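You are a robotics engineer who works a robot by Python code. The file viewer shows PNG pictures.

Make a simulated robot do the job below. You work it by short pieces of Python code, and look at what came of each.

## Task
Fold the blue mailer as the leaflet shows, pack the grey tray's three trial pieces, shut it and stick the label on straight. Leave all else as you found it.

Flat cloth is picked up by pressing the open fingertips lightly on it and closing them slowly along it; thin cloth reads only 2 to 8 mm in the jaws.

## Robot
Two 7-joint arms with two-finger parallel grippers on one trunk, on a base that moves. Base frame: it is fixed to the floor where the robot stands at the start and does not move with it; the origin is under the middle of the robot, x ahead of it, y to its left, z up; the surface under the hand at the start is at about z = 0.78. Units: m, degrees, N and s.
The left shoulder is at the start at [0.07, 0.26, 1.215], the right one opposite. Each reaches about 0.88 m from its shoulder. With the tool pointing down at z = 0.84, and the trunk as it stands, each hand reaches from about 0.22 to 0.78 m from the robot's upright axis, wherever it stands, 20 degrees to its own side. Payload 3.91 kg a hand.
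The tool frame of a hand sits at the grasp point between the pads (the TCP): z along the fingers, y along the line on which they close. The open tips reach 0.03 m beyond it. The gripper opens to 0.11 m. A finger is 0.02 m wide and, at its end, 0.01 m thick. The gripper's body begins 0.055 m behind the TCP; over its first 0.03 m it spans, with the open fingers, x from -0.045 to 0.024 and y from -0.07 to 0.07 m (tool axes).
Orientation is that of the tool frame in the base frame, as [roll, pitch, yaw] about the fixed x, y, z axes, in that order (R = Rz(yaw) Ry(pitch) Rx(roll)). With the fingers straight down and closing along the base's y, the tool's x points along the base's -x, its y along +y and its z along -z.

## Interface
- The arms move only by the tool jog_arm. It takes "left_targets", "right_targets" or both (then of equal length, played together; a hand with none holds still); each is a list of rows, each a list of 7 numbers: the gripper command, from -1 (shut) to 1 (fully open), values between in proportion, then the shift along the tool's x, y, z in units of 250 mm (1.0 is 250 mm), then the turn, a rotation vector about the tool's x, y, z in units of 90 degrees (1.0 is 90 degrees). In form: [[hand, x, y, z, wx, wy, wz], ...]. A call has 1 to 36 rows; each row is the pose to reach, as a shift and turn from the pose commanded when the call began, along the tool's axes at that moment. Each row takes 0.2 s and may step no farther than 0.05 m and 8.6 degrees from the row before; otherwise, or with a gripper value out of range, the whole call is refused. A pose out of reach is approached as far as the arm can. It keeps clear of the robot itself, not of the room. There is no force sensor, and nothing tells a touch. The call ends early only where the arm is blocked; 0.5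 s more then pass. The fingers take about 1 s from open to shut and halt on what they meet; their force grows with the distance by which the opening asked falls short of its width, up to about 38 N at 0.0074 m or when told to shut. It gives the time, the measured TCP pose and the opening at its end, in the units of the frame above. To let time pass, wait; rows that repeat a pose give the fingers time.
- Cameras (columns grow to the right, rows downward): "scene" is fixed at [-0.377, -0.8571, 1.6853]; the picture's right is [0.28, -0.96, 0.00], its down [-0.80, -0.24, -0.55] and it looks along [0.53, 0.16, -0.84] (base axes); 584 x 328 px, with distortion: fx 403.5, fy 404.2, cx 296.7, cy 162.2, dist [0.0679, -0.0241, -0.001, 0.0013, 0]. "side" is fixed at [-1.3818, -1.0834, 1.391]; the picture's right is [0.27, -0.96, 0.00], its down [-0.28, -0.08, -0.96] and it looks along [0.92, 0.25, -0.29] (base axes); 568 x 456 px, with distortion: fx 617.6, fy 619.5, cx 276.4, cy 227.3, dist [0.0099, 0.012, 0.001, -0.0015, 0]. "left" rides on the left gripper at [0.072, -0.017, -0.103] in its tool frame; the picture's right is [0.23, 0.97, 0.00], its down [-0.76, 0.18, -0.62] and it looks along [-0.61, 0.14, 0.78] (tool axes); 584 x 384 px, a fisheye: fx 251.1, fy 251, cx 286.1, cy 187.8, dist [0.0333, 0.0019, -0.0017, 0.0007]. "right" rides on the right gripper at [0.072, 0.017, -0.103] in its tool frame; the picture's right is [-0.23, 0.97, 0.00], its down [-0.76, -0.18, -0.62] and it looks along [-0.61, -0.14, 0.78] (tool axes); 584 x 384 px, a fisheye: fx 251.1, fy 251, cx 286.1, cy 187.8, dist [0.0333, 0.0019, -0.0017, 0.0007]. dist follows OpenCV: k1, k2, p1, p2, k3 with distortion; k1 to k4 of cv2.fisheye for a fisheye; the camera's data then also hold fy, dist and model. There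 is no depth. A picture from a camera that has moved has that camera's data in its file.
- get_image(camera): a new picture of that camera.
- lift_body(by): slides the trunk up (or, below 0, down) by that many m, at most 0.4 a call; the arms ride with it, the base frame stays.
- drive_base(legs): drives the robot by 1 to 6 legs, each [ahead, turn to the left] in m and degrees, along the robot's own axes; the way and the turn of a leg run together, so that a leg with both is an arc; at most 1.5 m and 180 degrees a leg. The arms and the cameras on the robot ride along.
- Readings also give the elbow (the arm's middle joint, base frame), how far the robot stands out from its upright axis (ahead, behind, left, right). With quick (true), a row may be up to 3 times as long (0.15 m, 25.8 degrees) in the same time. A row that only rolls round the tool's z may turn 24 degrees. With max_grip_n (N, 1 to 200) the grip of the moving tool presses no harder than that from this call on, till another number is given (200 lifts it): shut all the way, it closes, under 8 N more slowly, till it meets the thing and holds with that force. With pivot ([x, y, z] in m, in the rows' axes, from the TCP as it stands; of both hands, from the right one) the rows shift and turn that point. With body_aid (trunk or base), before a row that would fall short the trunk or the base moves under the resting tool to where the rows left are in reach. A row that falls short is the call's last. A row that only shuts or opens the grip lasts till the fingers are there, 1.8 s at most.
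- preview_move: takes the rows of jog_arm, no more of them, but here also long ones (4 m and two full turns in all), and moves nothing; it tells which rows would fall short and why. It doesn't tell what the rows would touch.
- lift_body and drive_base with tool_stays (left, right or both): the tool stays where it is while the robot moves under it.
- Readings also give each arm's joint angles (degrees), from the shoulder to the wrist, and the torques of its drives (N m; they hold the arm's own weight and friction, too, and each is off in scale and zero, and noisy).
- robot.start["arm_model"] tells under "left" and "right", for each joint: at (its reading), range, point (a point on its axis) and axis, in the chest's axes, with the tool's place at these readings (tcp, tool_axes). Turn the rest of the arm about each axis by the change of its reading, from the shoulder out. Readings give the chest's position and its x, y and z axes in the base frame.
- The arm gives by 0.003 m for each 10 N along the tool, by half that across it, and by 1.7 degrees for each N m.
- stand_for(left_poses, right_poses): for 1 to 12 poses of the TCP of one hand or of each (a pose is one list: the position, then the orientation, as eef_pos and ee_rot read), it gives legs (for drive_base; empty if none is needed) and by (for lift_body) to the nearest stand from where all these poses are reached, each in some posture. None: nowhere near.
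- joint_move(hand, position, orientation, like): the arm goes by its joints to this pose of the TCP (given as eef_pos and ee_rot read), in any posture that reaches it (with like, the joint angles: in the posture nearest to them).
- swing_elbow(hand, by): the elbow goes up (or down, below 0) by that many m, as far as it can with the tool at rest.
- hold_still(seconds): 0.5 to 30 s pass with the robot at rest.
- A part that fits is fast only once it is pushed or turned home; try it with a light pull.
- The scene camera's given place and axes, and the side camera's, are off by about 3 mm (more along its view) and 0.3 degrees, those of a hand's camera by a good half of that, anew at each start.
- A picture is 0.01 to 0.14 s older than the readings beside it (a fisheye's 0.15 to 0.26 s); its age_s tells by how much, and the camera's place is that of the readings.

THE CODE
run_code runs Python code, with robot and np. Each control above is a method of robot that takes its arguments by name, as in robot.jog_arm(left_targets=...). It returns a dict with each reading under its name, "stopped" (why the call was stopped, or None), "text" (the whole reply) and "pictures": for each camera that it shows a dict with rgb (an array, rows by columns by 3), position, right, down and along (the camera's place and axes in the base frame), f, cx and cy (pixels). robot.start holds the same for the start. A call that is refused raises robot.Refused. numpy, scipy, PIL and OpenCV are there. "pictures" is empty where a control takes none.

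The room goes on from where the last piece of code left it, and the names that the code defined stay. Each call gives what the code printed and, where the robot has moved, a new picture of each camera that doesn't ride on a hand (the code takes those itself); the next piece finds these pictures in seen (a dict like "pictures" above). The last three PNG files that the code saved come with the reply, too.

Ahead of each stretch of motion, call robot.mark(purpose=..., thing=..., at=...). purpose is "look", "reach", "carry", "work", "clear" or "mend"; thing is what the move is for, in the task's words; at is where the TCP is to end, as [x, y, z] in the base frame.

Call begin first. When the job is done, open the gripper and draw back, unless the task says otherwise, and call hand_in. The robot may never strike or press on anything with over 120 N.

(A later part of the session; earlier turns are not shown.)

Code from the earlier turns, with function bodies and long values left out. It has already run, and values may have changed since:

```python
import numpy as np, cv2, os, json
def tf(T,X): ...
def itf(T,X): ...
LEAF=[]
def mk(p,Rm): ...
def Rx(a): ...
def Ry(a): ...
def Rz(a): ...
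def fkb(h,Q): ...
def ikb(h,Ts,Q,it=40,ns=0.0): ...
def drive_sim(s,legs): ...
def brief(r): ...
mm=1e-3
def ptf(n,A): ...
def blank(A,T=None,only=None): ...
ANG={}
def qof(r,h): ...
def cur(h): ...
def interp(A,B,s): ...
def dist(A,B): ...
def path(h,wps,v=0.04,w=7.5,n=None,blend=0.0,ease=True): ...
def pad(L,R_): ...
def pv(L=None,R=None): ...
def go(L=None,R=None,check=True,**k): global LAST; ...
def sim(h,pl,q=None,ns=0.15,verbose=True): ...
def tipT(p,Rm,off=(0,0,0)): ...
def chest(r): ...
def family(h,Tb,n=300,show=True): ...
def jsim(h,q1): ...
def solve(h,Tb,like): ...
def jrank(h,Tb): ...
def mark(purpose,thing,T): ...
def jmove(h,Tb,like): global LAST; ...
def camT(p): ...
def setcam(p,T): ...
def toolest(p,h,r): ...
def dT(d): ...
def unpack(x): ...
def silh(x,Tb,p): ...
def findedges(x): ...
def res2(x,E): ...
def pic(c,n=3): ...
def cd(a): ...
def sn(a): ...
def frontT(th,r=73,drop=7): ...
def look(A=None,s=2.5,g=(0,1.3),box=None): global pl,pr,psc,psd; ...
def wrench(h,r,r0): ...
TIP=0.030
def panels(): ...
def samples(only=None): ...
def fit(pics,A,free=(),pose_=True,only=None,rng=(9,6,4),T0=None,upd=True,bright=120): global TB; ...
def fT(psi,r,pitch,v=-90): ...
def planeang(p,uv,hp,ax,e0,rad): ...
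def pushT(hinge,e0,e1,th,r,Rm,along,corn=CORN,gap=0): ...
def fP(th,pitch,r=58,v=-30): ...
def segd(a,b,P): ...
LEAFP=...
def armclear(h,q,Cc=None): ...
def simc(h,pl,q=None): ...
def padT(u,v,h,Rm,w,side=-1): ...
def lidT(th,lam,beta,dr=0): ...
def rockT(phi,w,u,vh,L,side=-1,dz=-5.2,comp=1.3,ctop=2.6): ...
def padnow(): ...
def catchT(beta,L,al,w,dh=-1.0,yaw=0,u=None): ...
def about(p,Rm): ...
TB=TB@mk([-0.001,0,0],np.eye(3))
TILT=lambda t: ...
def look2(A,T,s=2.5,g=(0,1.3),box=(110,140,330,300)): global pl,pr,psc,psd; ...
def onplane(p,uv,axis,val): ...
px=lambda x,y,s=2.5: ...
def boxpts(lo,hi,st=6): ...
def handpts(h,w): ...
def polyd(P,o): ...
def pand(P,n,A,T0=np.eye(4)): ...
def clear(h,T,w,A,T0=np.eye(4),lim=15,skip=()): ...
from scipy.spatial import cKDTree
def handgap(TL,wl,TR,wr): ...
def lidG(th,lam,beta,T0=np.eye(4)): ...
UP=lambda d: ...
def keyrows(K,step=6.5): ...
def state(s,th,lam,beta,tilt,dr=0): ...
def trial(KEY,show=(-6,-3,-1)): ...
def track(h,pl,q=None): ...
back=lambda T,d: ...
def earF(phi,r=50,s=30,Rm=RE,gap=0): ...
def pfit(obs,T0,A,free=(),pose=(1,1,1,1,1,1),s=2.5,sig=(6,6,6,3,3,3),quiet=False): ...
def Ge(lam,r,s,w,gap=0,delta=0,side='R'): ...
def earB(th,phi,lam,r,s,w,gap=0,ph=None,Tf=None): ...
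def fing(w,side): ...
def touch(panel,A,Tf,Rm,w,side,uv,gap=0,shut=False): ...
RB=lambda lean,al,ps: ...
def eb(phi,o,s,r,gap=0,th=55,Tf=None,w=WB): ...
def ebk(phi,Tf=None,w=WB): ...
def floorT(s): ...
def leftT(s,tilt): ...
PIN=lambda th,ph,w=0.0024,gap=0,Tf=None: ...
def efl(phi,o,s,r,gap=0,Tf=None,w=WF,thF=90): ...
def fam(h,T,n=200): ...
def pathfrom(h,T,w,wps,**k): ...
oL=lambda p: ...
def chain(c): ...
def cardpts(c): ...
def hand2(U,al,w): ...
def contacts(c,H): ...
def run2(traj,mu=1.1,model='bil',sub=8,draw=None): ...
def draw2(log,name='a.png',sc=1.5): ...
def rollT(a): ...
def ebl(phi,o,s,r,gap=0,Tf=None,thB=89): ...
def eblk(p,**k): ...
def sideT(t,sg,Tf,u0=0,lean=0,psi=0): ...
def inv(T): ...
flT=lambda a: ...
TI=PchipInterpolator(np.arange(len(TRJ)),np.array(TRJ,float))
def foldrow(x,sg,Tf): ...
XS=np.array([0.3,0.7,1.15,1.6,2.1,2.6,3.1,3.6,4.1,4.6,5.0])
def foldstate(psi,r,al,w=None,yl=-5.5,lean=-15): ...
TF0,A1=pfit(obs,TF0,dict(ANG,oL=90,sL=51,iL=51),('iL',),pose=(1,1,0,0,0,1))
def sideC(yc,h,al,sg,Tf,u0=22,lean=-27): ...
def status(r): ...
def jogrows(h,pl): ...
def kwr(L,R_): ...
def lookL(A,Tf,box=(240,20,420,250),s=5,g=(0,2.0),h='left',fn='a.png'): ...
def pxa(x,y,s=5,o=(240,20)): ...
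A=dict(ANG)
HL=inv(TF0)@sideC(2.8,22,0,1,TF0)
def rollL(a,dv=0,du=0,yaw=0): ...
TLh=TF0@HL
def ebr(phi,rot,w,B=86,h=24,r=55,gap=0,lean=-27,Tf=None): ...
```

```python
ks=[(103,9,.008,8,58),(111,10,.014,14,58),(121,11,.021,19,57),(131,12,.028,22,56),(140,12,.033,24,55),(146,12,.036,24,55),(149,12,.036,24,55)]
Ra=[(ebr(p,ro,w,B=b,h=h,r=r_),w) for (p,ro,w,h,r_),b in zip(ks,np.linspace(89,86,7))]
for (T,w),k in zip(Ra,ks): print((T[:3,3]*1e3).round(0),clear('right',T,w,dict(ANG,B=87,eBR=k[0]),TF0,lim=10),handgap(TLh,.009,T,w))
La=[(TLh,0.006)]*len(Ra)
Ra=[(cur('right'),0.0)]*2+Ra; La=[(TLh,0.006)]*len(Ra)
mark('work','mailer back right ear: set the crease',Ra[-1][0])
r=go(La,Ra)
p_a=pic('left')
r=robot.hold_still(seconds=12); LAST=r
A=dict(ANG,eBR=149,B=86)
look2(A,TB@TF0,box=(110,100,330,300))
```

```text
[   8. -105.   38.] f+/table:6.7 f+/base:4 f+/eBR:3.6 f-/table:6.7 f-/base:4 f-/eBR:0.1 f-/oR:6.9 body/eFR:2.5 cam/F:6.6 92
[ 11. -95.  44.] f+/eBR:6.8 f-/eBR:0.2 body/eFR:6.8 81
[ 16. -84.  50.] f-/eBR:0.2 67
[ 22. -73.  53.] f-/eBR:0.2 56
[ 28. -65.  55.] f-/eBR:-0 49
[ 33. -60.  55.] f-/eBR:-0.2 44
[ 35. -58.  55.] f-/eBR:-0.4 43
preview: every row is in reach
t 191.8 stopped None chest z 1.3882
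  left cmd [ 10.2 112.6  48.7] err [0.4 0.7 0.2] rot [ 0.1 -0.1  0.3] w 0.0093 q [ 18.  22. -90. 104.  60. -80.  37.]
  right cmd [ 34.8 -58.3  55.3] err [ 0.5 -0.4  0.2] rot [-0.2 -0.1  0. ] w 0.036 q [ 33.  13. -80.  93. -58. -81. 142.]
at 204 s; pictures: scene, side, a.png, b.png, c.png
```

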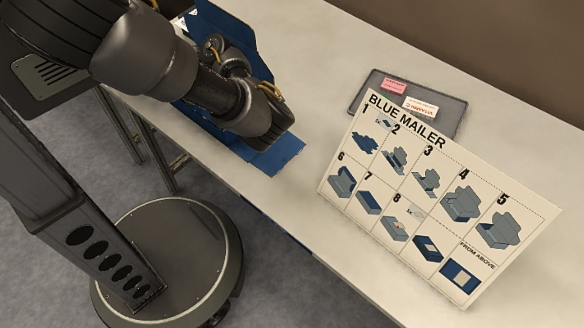

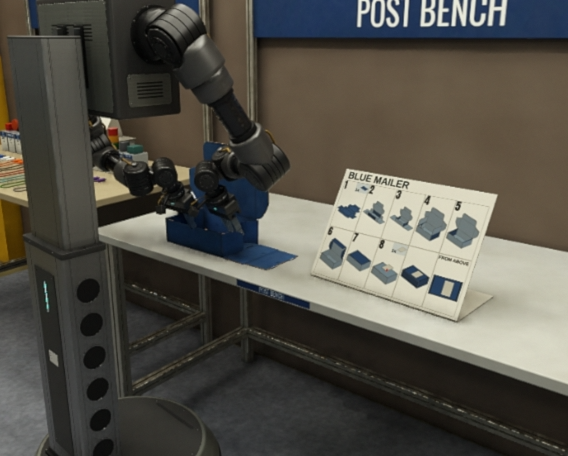

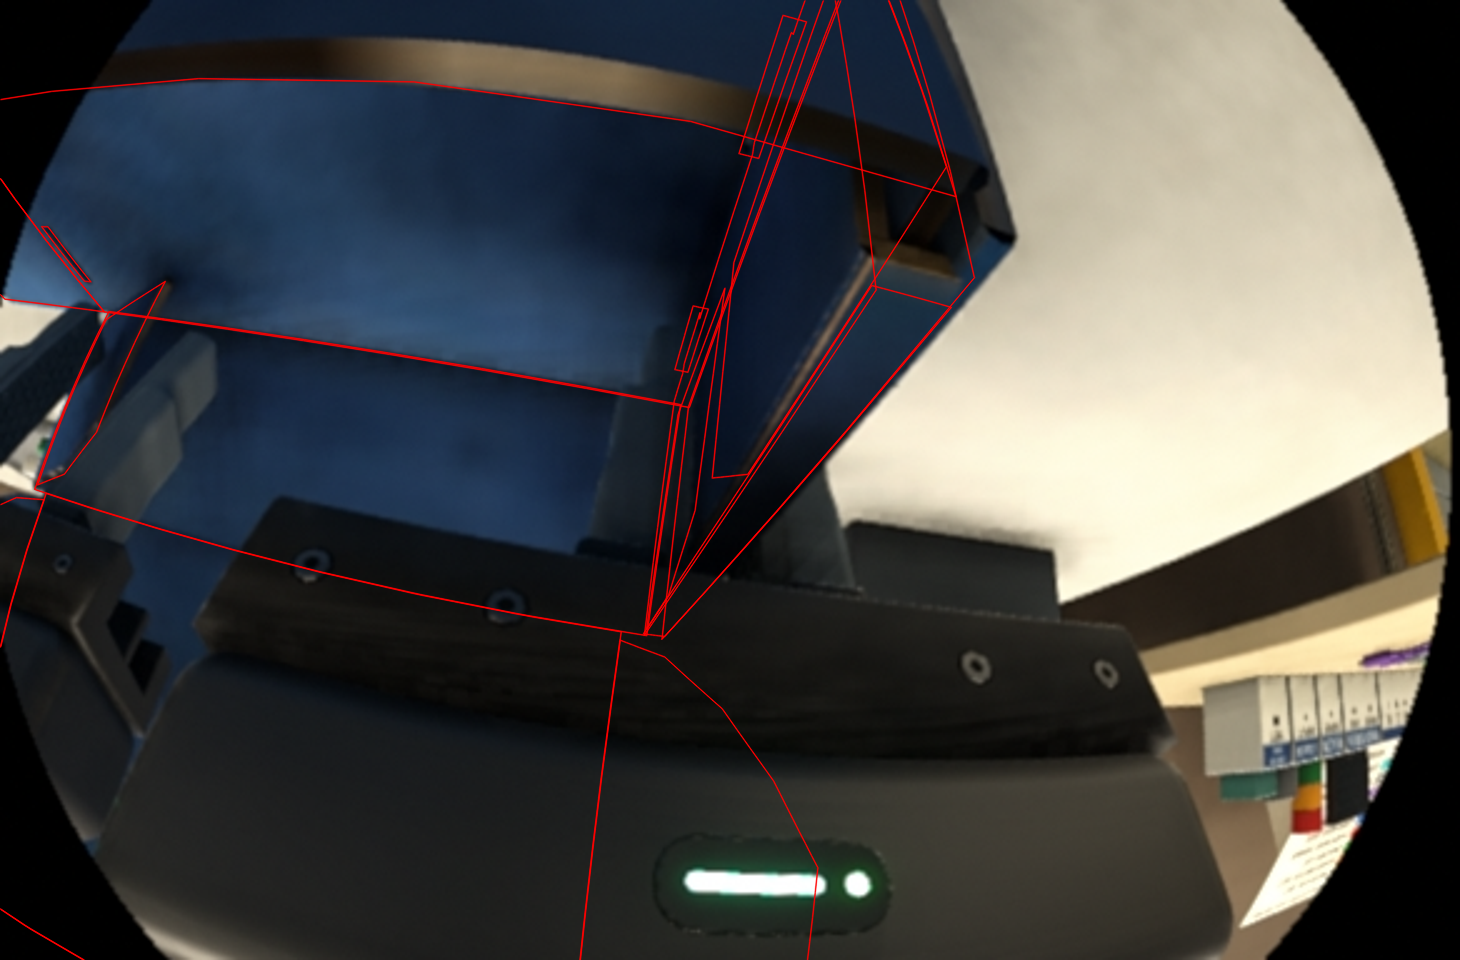

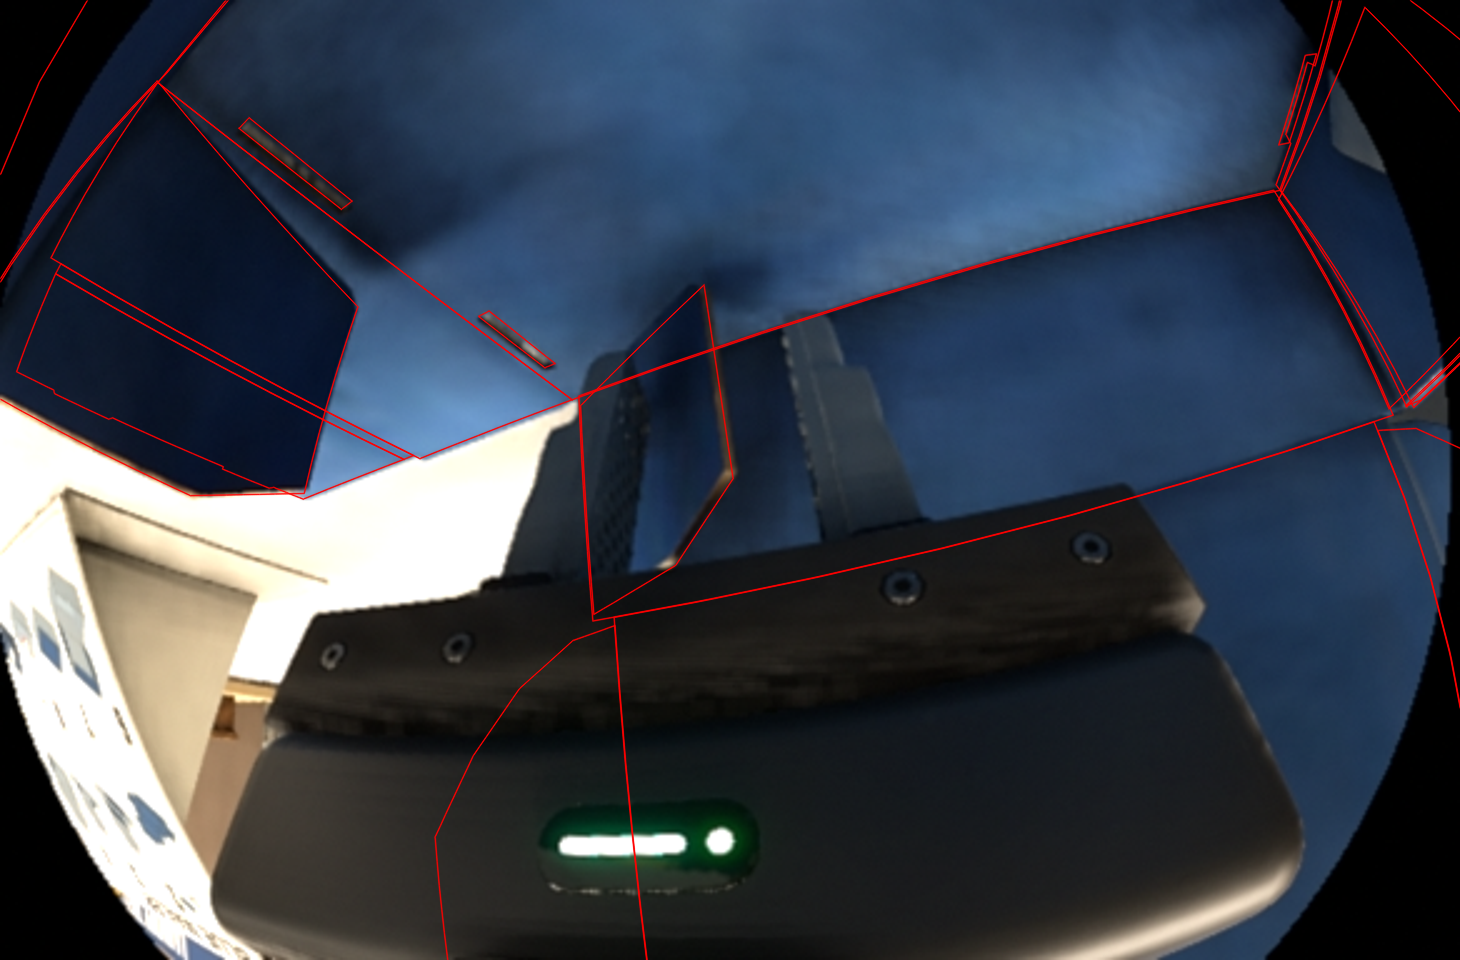

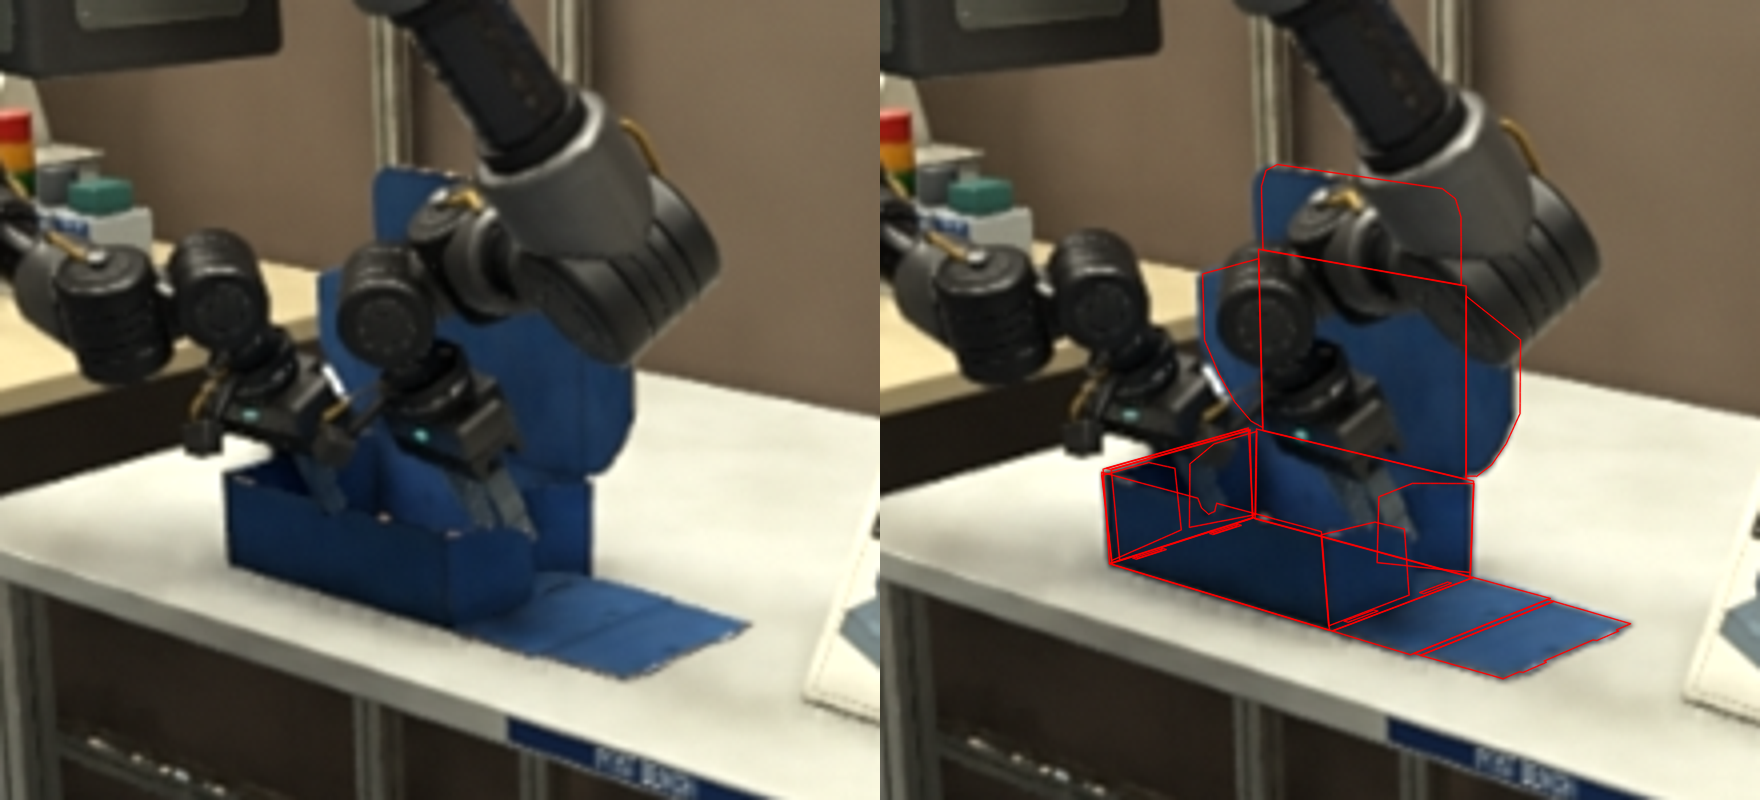

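```python
ANG.update(B=88,eBR=84,lid=3)
U0R,LNR,DV=-15,-14,25
TR=rollL(10,DV)
wps=[(ebr(132,10,.03,B=88,h=46,r=52),.03,0.02),(TF0@tipT([22,-92,92],RB(-25,6,0)),.02,0.03),(TF0@tipT([5,-190,92],RB(-19,28,0)),.008,0.04),(sideT((-176,24,55,6),-1,TF0,U0R,LNR),.006,0.036),(sideT((-178,-26,55,6),-1,TF0,U0R,LNR),.006,0.025)]
Rrel=path('right',wps,blend=0.45); n=len(Rrel); print(n)
s_=np.clip((np.arange(n)-2)/(n-7),0,1); s_=s_*s_*(3-2*s_)
Fs=[rollL(10*s,DV*s) for s in s_]
Ra=[(F@inv(TF0)@T,w) for F,(T,w) in zip(Fs,Rrel)]; La=[(F@HL,0.006) for F in Fs]
for F,(T,w) in zip(Fs,Ra): print((T[:3,3]*1e3).round(0),round(w*1e3),clear('right',T,w,ANG,F,lim=14),handgap(F@HL,.009,T,w))
track('right',Ra); track('left',La); pv(La,Ra)
```

```text
14
[ 32. -64.  62.] 34  49
[ 25. -75.  77.] 30  66
[ 18. -88.  98.] 25  95
[  11. -101.  119.] 20  120
[   6. -126.  127.] 16  160
[   2. -150.  137.] 12  202
[  -2. -173.  149.] 9  237
[  -6. -194.  149.] 8  265
[ -11. -217.  144.] 7  292
[ -15. -245.  133.] 7  319
[ -20. -276.  120.] 6  347
[ -21. -291.  100.] 6  361
[ -21. -296.   77.] 6  368
[ -21. -298.   66.] 6  371
right end q [  4.  50. -33.  91. -50.   5.  90.] min margin 0 max err 19.4 leaflet min 40 at 13
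left end q [ -2.  27. -56. 111.  20. -65.  50.] min margin 24 max err 0.0 leaflet min 469 at 0
preview: right hand would fall short: row 9, 10, 11, 12, 13, 14 (row 9: the arm would meet the robot's body; short by 0.011 m and 2.0 degrees; another posture of the arm reaches the last pose; with body_aid the robot looks for a place from which the rows are in reach)
at 204 s; pictures: scene, side
```

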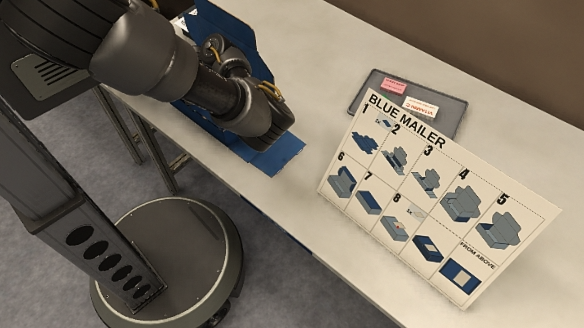

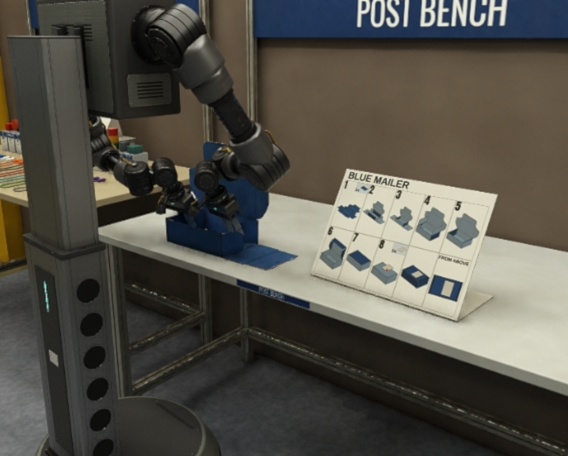

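```python
wps=[(ebr(132,10,.03,B=88,h=46,r=52,lean=-22),.03,0.02),(TF0@tipT([24,-94,86],RB(-14,10,0)),.02,0.03),(TF0@tipT([14,-150,86],RB(-10,30,0)),.008,0.04),(TF0@tipT([0,-230,52],RB(-8,48,0)),.006,0.04),(sideT((-176,20,55,6),-1,TF0,U0R,LNR),.006,0.036),(sideT((-178,-26,55,6),-1,TF0,U0R,LNR),.006,0.025)]
Rrel=path('right',wps,blend=0.45); n=len(Rrel); print(n)
s_=np.clip((np.arange(n)-6)/(n-8),0,1); s_=s_*s_*(3-2*s_)
Fs=[rollL(10*s,DV*s) for s in s_]
Ra=[(F@inv(TF0)@T,w) for F,(T,w) in zip(Fs,Rrel)]; La=[(F@HL,0.006) for F in Fs]
for F,(T,w) in zip(Fs,Ra): print((T[:3,3]*1e3).round(0),round(w*1e3),clear('right',T,w,ANG,F,lim=14),handgap(F@HL,.009,T,w))
SSR=sideT((-149,-26,55,6),-1,TR,U0R,LNR)
RO=np.interp(XS,[0.7,4.1],[10,0])
R2=[(SSR,.006)]+[(sideT(TI(x),-1,rollL(a,DV),np.interp(x,[2,5],[U0R,0]),np.interp(x,[2,5],[LNR,-10])),TI(x)[3]*mm) for x,a in zip(XS,RO)]
L2=[(TR@HL,.006)]+[(rollL(a,DV)@HL,.006) for a in RO]
track('right',Ra+R2); track('left',La+L2); pv(La+L2,Ra+R2)
```

```text
15
[ 33. -64.  63.] 34  51
[ 28. -75.  77.] 30  72
[ 24. -86.  91.] 26  94
[ 21. -97. 106.] 22 f-/eBR:11.8 112
[  17. -113.  114.] 18 f-/eBR:10 body/dR:13.9 136
[  15. -135.  113.] 14 f-/eBR:12.9 166
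[  12. -158.  112.] 10  193
[   8. -183.  107.] 8  219
[   4. -211.  101.] 7  252
[  -2. -237.   99.] 6  285
[  -9. -259.  100.] 6  314
[ -17. -281.  102.] 6  343
[ -21. -293.   96.] 6  361
[ -21. -296.   77.] 6  368
[ -21. -298.   66.] 6  371
right end q [  10.  -23.   45.   99.   34. -115.  -72.] min margin 0 max err 118.8 leaflet min 31 at 14
left end q [ 15.  26. -86. 106.  55. -78.  37.] min margin 24 max err 0.0 leaflet min 469 at 0
preview: right hand would fall short: row 8, 9, 10, 11, 12, 13, 14, 15, 16, 17, 18, 19, 20, 21, 22, 23, 24, 25, 26, 27 (row 8: the arm would meet the robot's body; short by 0.005 m and 1.0 degrees; another posture of the arm reaches the last pose; with body_aid the robot looks for a place from which the rows are in reach)
at 204 s; pictures: scene, side
```

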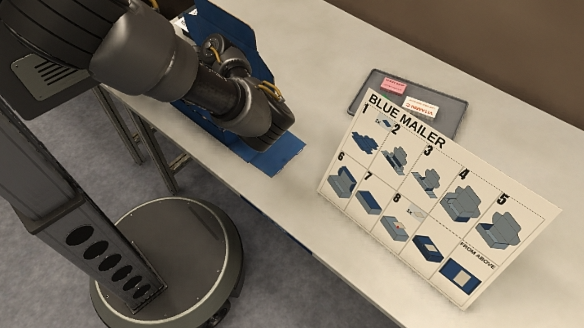

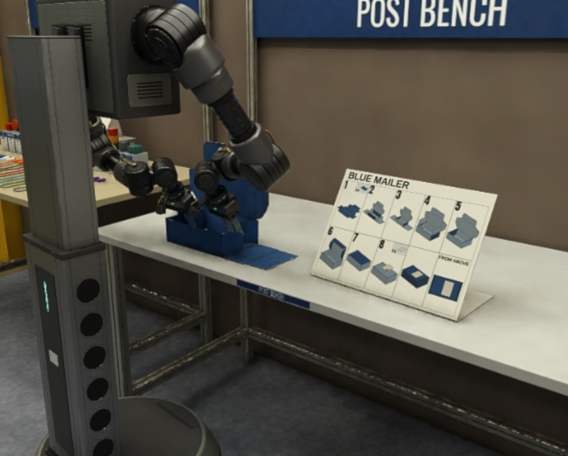

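```python
print([j['range'] for j in robot.start['arm_model']['right']['joints']] if 'joints' in robot.start['arm_model']['right'] else robot.start['arm_model']['right'])
def trackv(h,pl,q=None):
    q=qof(LAST,h) if q is None else np.array(q,float); Ci=np.linalg.inv(chest(LAST))@TB
    for i,(T,g) in enumerate(pl):
        Q,e=ikb(h,(Ci@T)[None],q[None],12,0.03)
        if e[0]>1e-3: Q,e=ikb(h,(Ci@T)[None],q[None],25,0)
        q=Q[0]; x,Rm,Ps,As=fkb(h,q[None]); P=tf(inv(Ci),Ps[0])*1e3
        print(i,q.round(0),round(e[0]*1e3,1),'elbow',P[3].round(0),'wrist',P[5].round(0),'leaf',round(armclear(h,q)*1e3))
trackv('right',Ra)
```

```text
{'at': [-25.0, 112.44, 10.77, 120.34, -66.2, 9.66, 129.43], 'range': [[-66.0, 170.0], [-23.0, 147.0], [-147.0, 147.0], [2.0, 144.0], [-84.0, 84.0], [-115.0, 115.0], [-172.0, 172.0]], 'point': [[0.0698, -0.1875, 0.0001], [0.0698, -0.2598, 0.0002], [0.0881, -0.3647, 0.0395], [0.1607, -0.6073, 0.1232], [0.3542, -0.5083, 0.036], [0.3624, -0.5184, -0.0404], [0.3624, -0.5184, -0.0954]], 'axis': [[0.0, -1.0, 0.0003], [-0.9064, 0.0001, 0.4224], [0.1612, -0.9242, 0.3462], [0.2142, 0.3752, 0.9018], [0.6258, -0.7616, 0.1682], [0.7726, 0.6349, -0.0002], [0.0002, -0.0004, -1.0]], 'slides': [False, False, False, False, False, False, False], 'tcp': [0.3625, -0.5185, -0.2304], 'tool_axes': [[-1.0, 0.0004, -0.0002], [0.0004, 1.0, -0.0004], [0.0002, -0.0004, -1.0]]}
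0 [ 29.  13. -72.  95. -63. -82. 140.] 0.0 elbow [-124. -310.  285.] wrist [-47. -47. 234.] leaf 169
1 [ 20.  11. -53.  98. -77. -86. 134.] 0.0 elbow [-167. -294.  261.] wrist [-43. -64. 253.] leaf 195
2 [  9.   5. -29. 103. -84. -88. 114.] 0.4 elbow [-225. -260.  239.] wrist [-38. -91. 271.] leaf 212
3 [ -2. -13.   2. 107. -84. -93.  75.] 0.0 elbow [-279. -153.  238.] wrist [ -32. -120.  287.] leaf 203
4 [ -5. -23.  19. 112. -62. -95.  30.] 30.8 elbow [-295.  -95.  255.] wrist [ -28. -170.  290.] leaf 205
5 [ -6. -23.  18. 114. -15. -98. -17.] 60.1 elbow [-303.  -94.  255.] wrist [ -27. -228.  286.] leaf 164
6 [  -3.  -23.   17.  112.   19. -105.  -46.] 29.2 elbow [-282.  -95.  255.] wrist [ -22. -257.  279.] leaf 150
7 [   2.  -23.   23.  109.   30. -112.  -60.] 6.5 elbow [-256. -101.  256.] wrist [ -19. -290.  265.] leaf 122
8 [   6.  -23.   33.  104.   28. -115.  -66.] 16.0 elbow [-230. -110.  258.] wrist [ -19. -329.  248.] leaf 90
9 [  11.  -22.   44.  101.   21. -115.  -67.] 46.4 elbow [-205. -122.  260.] wrist [ -22. -367.  238.] leaf 61
10 [  14.  -22.   54.  101.   16. -115.  -67.] 57.2 elbow [-189. -125.  264.] wrist [ -38. -393.  235.] leaf 49
11 [  18.  -22.   63.  101.   12. -115.  -67.] 64.8 elbow [-174. -130.  268.] wrist [ -58. -415.  234.] leaf 39
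12 [  20.  -22.   68.  100.    9. -115.  -67.] 59.5 elbow [-164. -134.  271.] wrist [ -68. -426.  227.] leaf 36
13 [  20.  -21.   71.   97.    7. -115.  -68.] 37.8 elbow [-162. -137.  271.] wrist [ -68. -427.  208.] leaf 34
14 [  21.  -21.   72.   94.    6. -115.  -68.] 26.3 elbow [-160. -142.  271.] wrist [ -68. -429.  197.] leaf 31
at 204 s; pictures: none, as the robot has not moved
```

```python
def pvq(L=None,R=None):
    t=robot.preview_move(**kwr(L,R))['text']; return t
def plan_exit(l1,l2,l3,a1,a2,a3,u1=22,DV=25):
    wps=[(ebr(128,8,.03,B=88,h=44,r=54,lean=l1),.03,0.02),(TF0@tipT([u1,-100,84],RB(l1,a1,0)),.02,0.03),(TF0@tipT([u1-6,-152,84],RB(l2,a2,0)),.008,0.04),(TF0@tipT([0,-230,50],RB(l3,a3,0)),.006,0.04),(sideT((-176,20,55,6),-1,TF0,U0R,LNR),.006,0.036),(sideT((-178,-26,55,6),-1,TF0,U0R,LNR),.006,0.025)]
    Rrel=path('right',wps,blend=0.45); n=len(Rrel)
    s_=np.clip((np.arange(n)-6)/(n-8),0,1); s_=s_*s_*(3-2*s_)
    Fs=[rollL(10*s,DV*s) for s in s_]
    return [(F@HL,0.006) for F in Fs],[(F@inv(TF0)@T,w) for F,(T,w) in zip(Fs,Rrel)],Fs
for prm in [(-30,-30,-24,4,18,42),(-34,-34,-26,6,22,45),(-36,-36,-28,0,12,36),(-28,-28,-22,0,8,32)]:
    La,Ra,Fs=plan_exit(*prm); print(prm,len(La),pvq(La+L2,Ra+R2)[:170]); track('right',Ra+R2)
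    print('   ',[clear('right',T,w,ANG,F,lim=10) for F,(T,w) in zip(Fs,Ra)])
```

```text
(-30, -30, -24, 4, 18, 42) 15 every row is in reach
right end q [  44.   50. -103.  100.   -8.   10.  119.] min margin 25 max err 0.0 leaflet min 40 at 14
    ['', '', '', 'f-/eBR:9.7', '', '', '', '', '', '', '', '', '', '', '']
(-34, -34, -26, 6, 22, 45) 15 every row is in reach
right end q [  51.   49. -114.  100.   -0.   10.  122.] min margin 0 max err 1.0 leaflet min 40 at 14
    ['', '', '', 'f-/eBR:8.5', '', '', '', '', '', '', '', '', '', '', '']
(-36, -36, -28, 0, 12, 36) 15 every row is in reach
right end q [  51.   49. -113.  100.   -0.   10.  122.] min margin 0 max err 0.7 leaflet min 40 at 14
    ['', '', '', '', '', '', '', '', '', '', '', '', '', '', '']
(-28, -28, -22, 0, 8, 32) 15 every row is in reach
right end q [ 27.  49. -73.  99. -27.   8. 110.] min margin 14 max err 0.0 leaflet min 40 at 14
    ['', '', '', '', '', '', '', '', '', '', '', '', '', '', '']
at 204 s; pictures: scene, side
```

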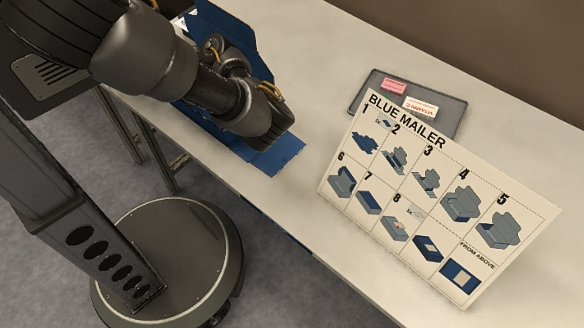

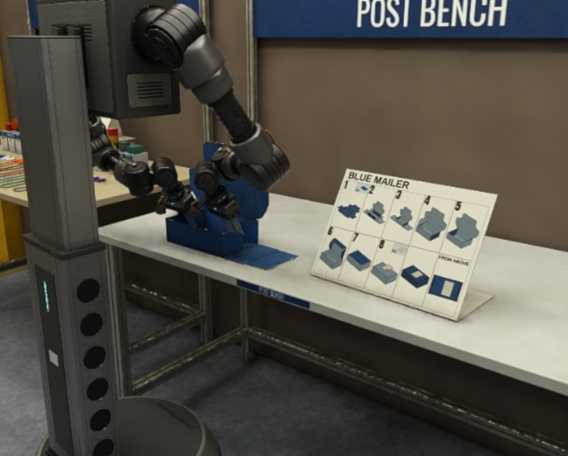

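```python
La,Ra,Fs=plan_exit(-30,-30,-24,4,18,42)
LP=itf(TB,LEAFP)
print([round(cKDTree(LP).query(np.vstack([tf(T,P) for P in handpts('right',w).values()]))[0].min()*1e3) for T,w in Ra[-5:]+R2[:4]])
mark('reach','mailer right side wall',Ra[-1][0])
r=go(La,Ra)
look2(ANG,TB@TR,box=(110,100,330,300))
```

```text
[45, 37, 31, 22, 16, 32, 39, 49, 53]
preview: every row is in reach
t 207.4 stopped None chest z 1.3902
  left cmd [ 10.2 146.1  48.8] err [ 0.5  0.3 -0.4] rot [0.5 0.  0. ] w 0.0093 q [ -2.  27. -56. 110.  21. -65.  49.]
  right cmd [ -21.4 -298.5   65.8] err [ 0.7  0.3 -0.6] rot [0.  0.  0.1] w 0.0077 q [  52.   58. -119.   94.    2.   14.  116.]
at 207 s; pictures: scene, side, a.png, b.png, c.png
```

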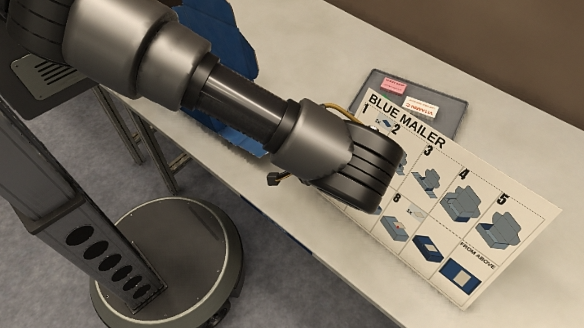

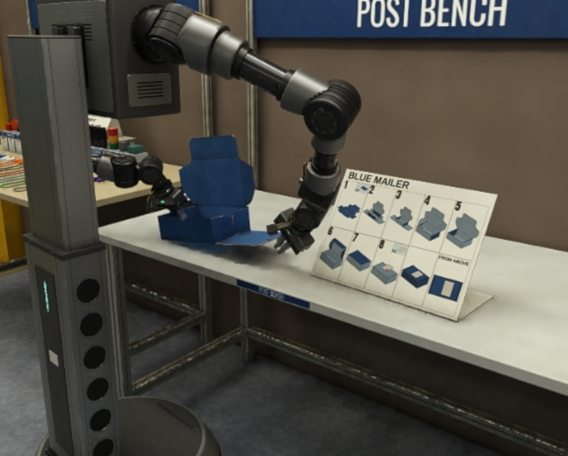

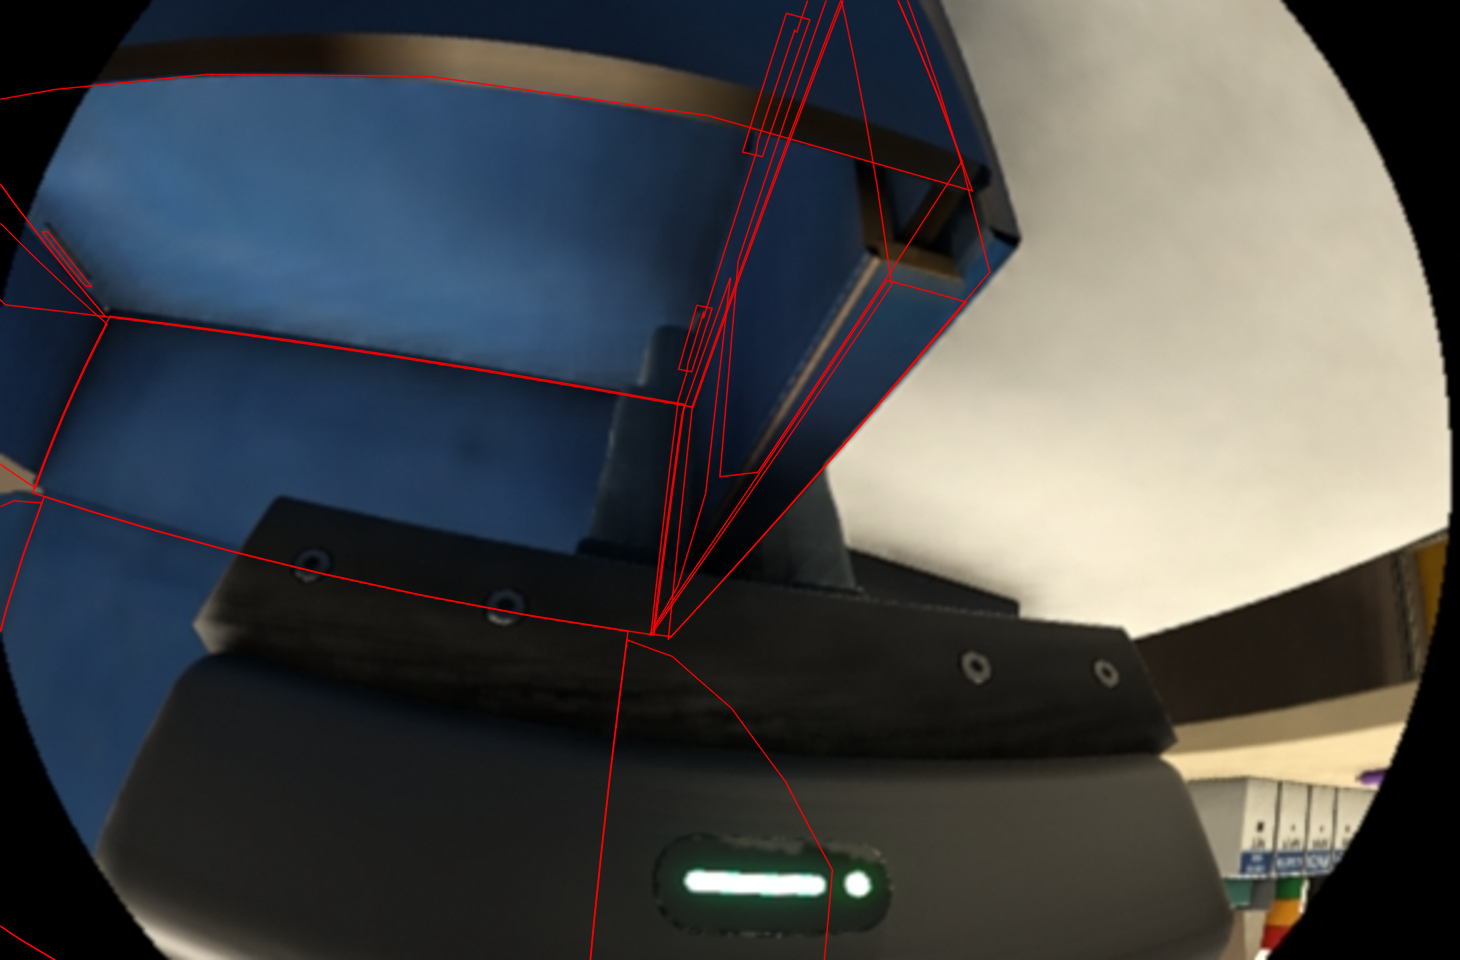

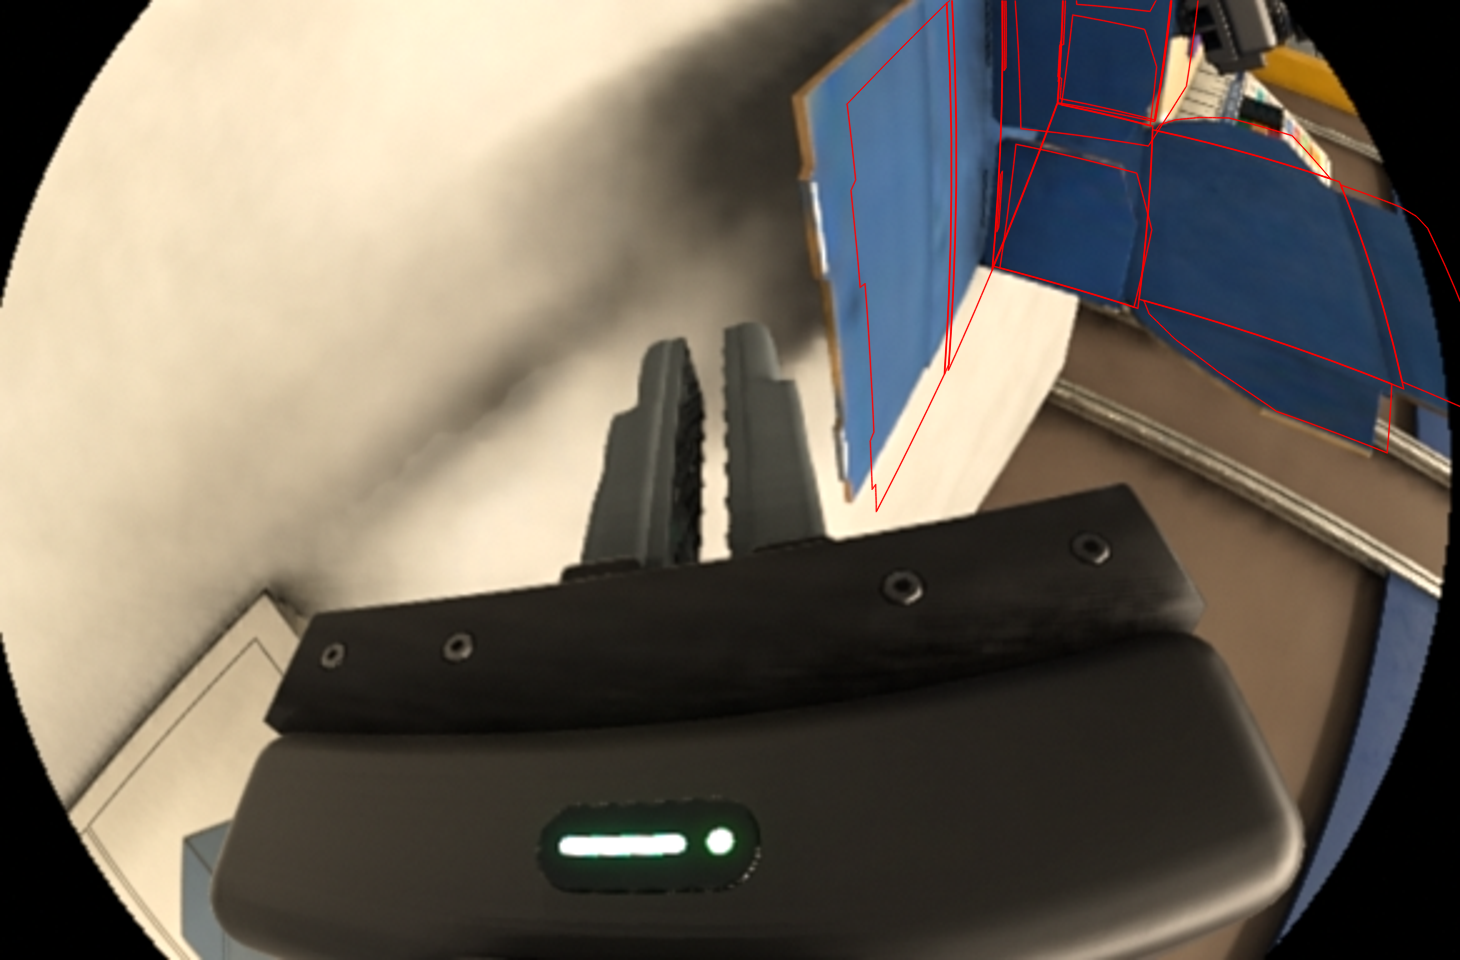

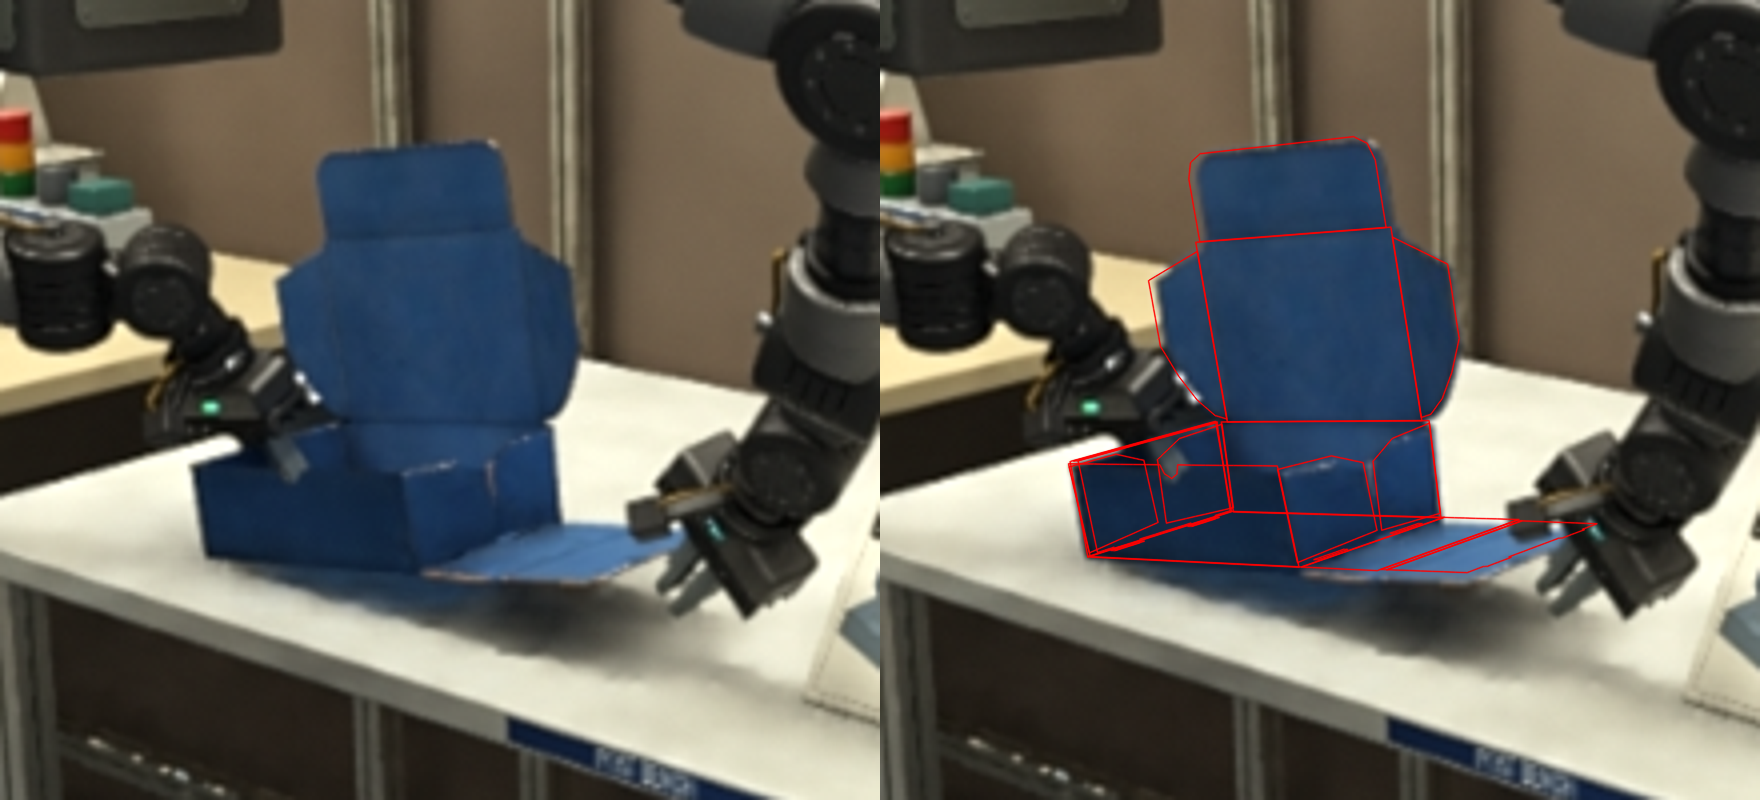

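```python
fr=lambda a:rollL(a*0.87,DV)
R2=[(sideT((-166,-29,55,6),-1,fr(10),U0R,LNR),.006),(sideT((-149,-26,55,6),-1,fr(10),U0R,LNR),.006)]+[(sideT(TI(x),-1,fr(a),np.interp(x,[2,5],[U0R,0]),np.interp(x,[2,5],[LNR,-10])),TI(x)[3]*mm) for x,a in zip(XS,RO)]
L2=[(TR@HL,.006)]*2+[(rollL(a,DV)@HL,.006) for a in RO]
print([round(cKDTree(LP).query(np.vstack([tf(T,P) for P in handpts('right',w).values()]))[0].min()*1e3) for T,w in R2[:5]],clear('right',R2[1][0],.006,ANG,fr(10),lim=25))
mark('work','mailer right side wall: fold up',R2[-1][0])
r=go(L2,R2)
TF1=rollL(0,DV)
look2(dict(ANG,oR=58,sR=32,iR=28),TB@TF1,box=(110,100,330,300))
```

```text
[15, 26, 33, 43, 47] f+/iR:2.8 f-/table:20.6 f-/iR:22.1
preview: every row is in reach
t 210.3 stopped None chest z 1.3912
  left cmd [ 10.2 137.6  48.7] err [ 2.4  2.3 -1.2] rot [ 0.3 -0.1  0.6] w 0.0093 q [ 13.  25. -84. 106.  58. -77.  33.]
  right cmd [  -4.  -169.    97.4] err [-1.1 -3.5  1.6] rot [ 0.5 -0.1  0.1] w 0.0596 q [  52.   48. -117.   99.    2.   11.  123.]
at 210 s; pictures: scene, side, a.png, b.png, c.png
```

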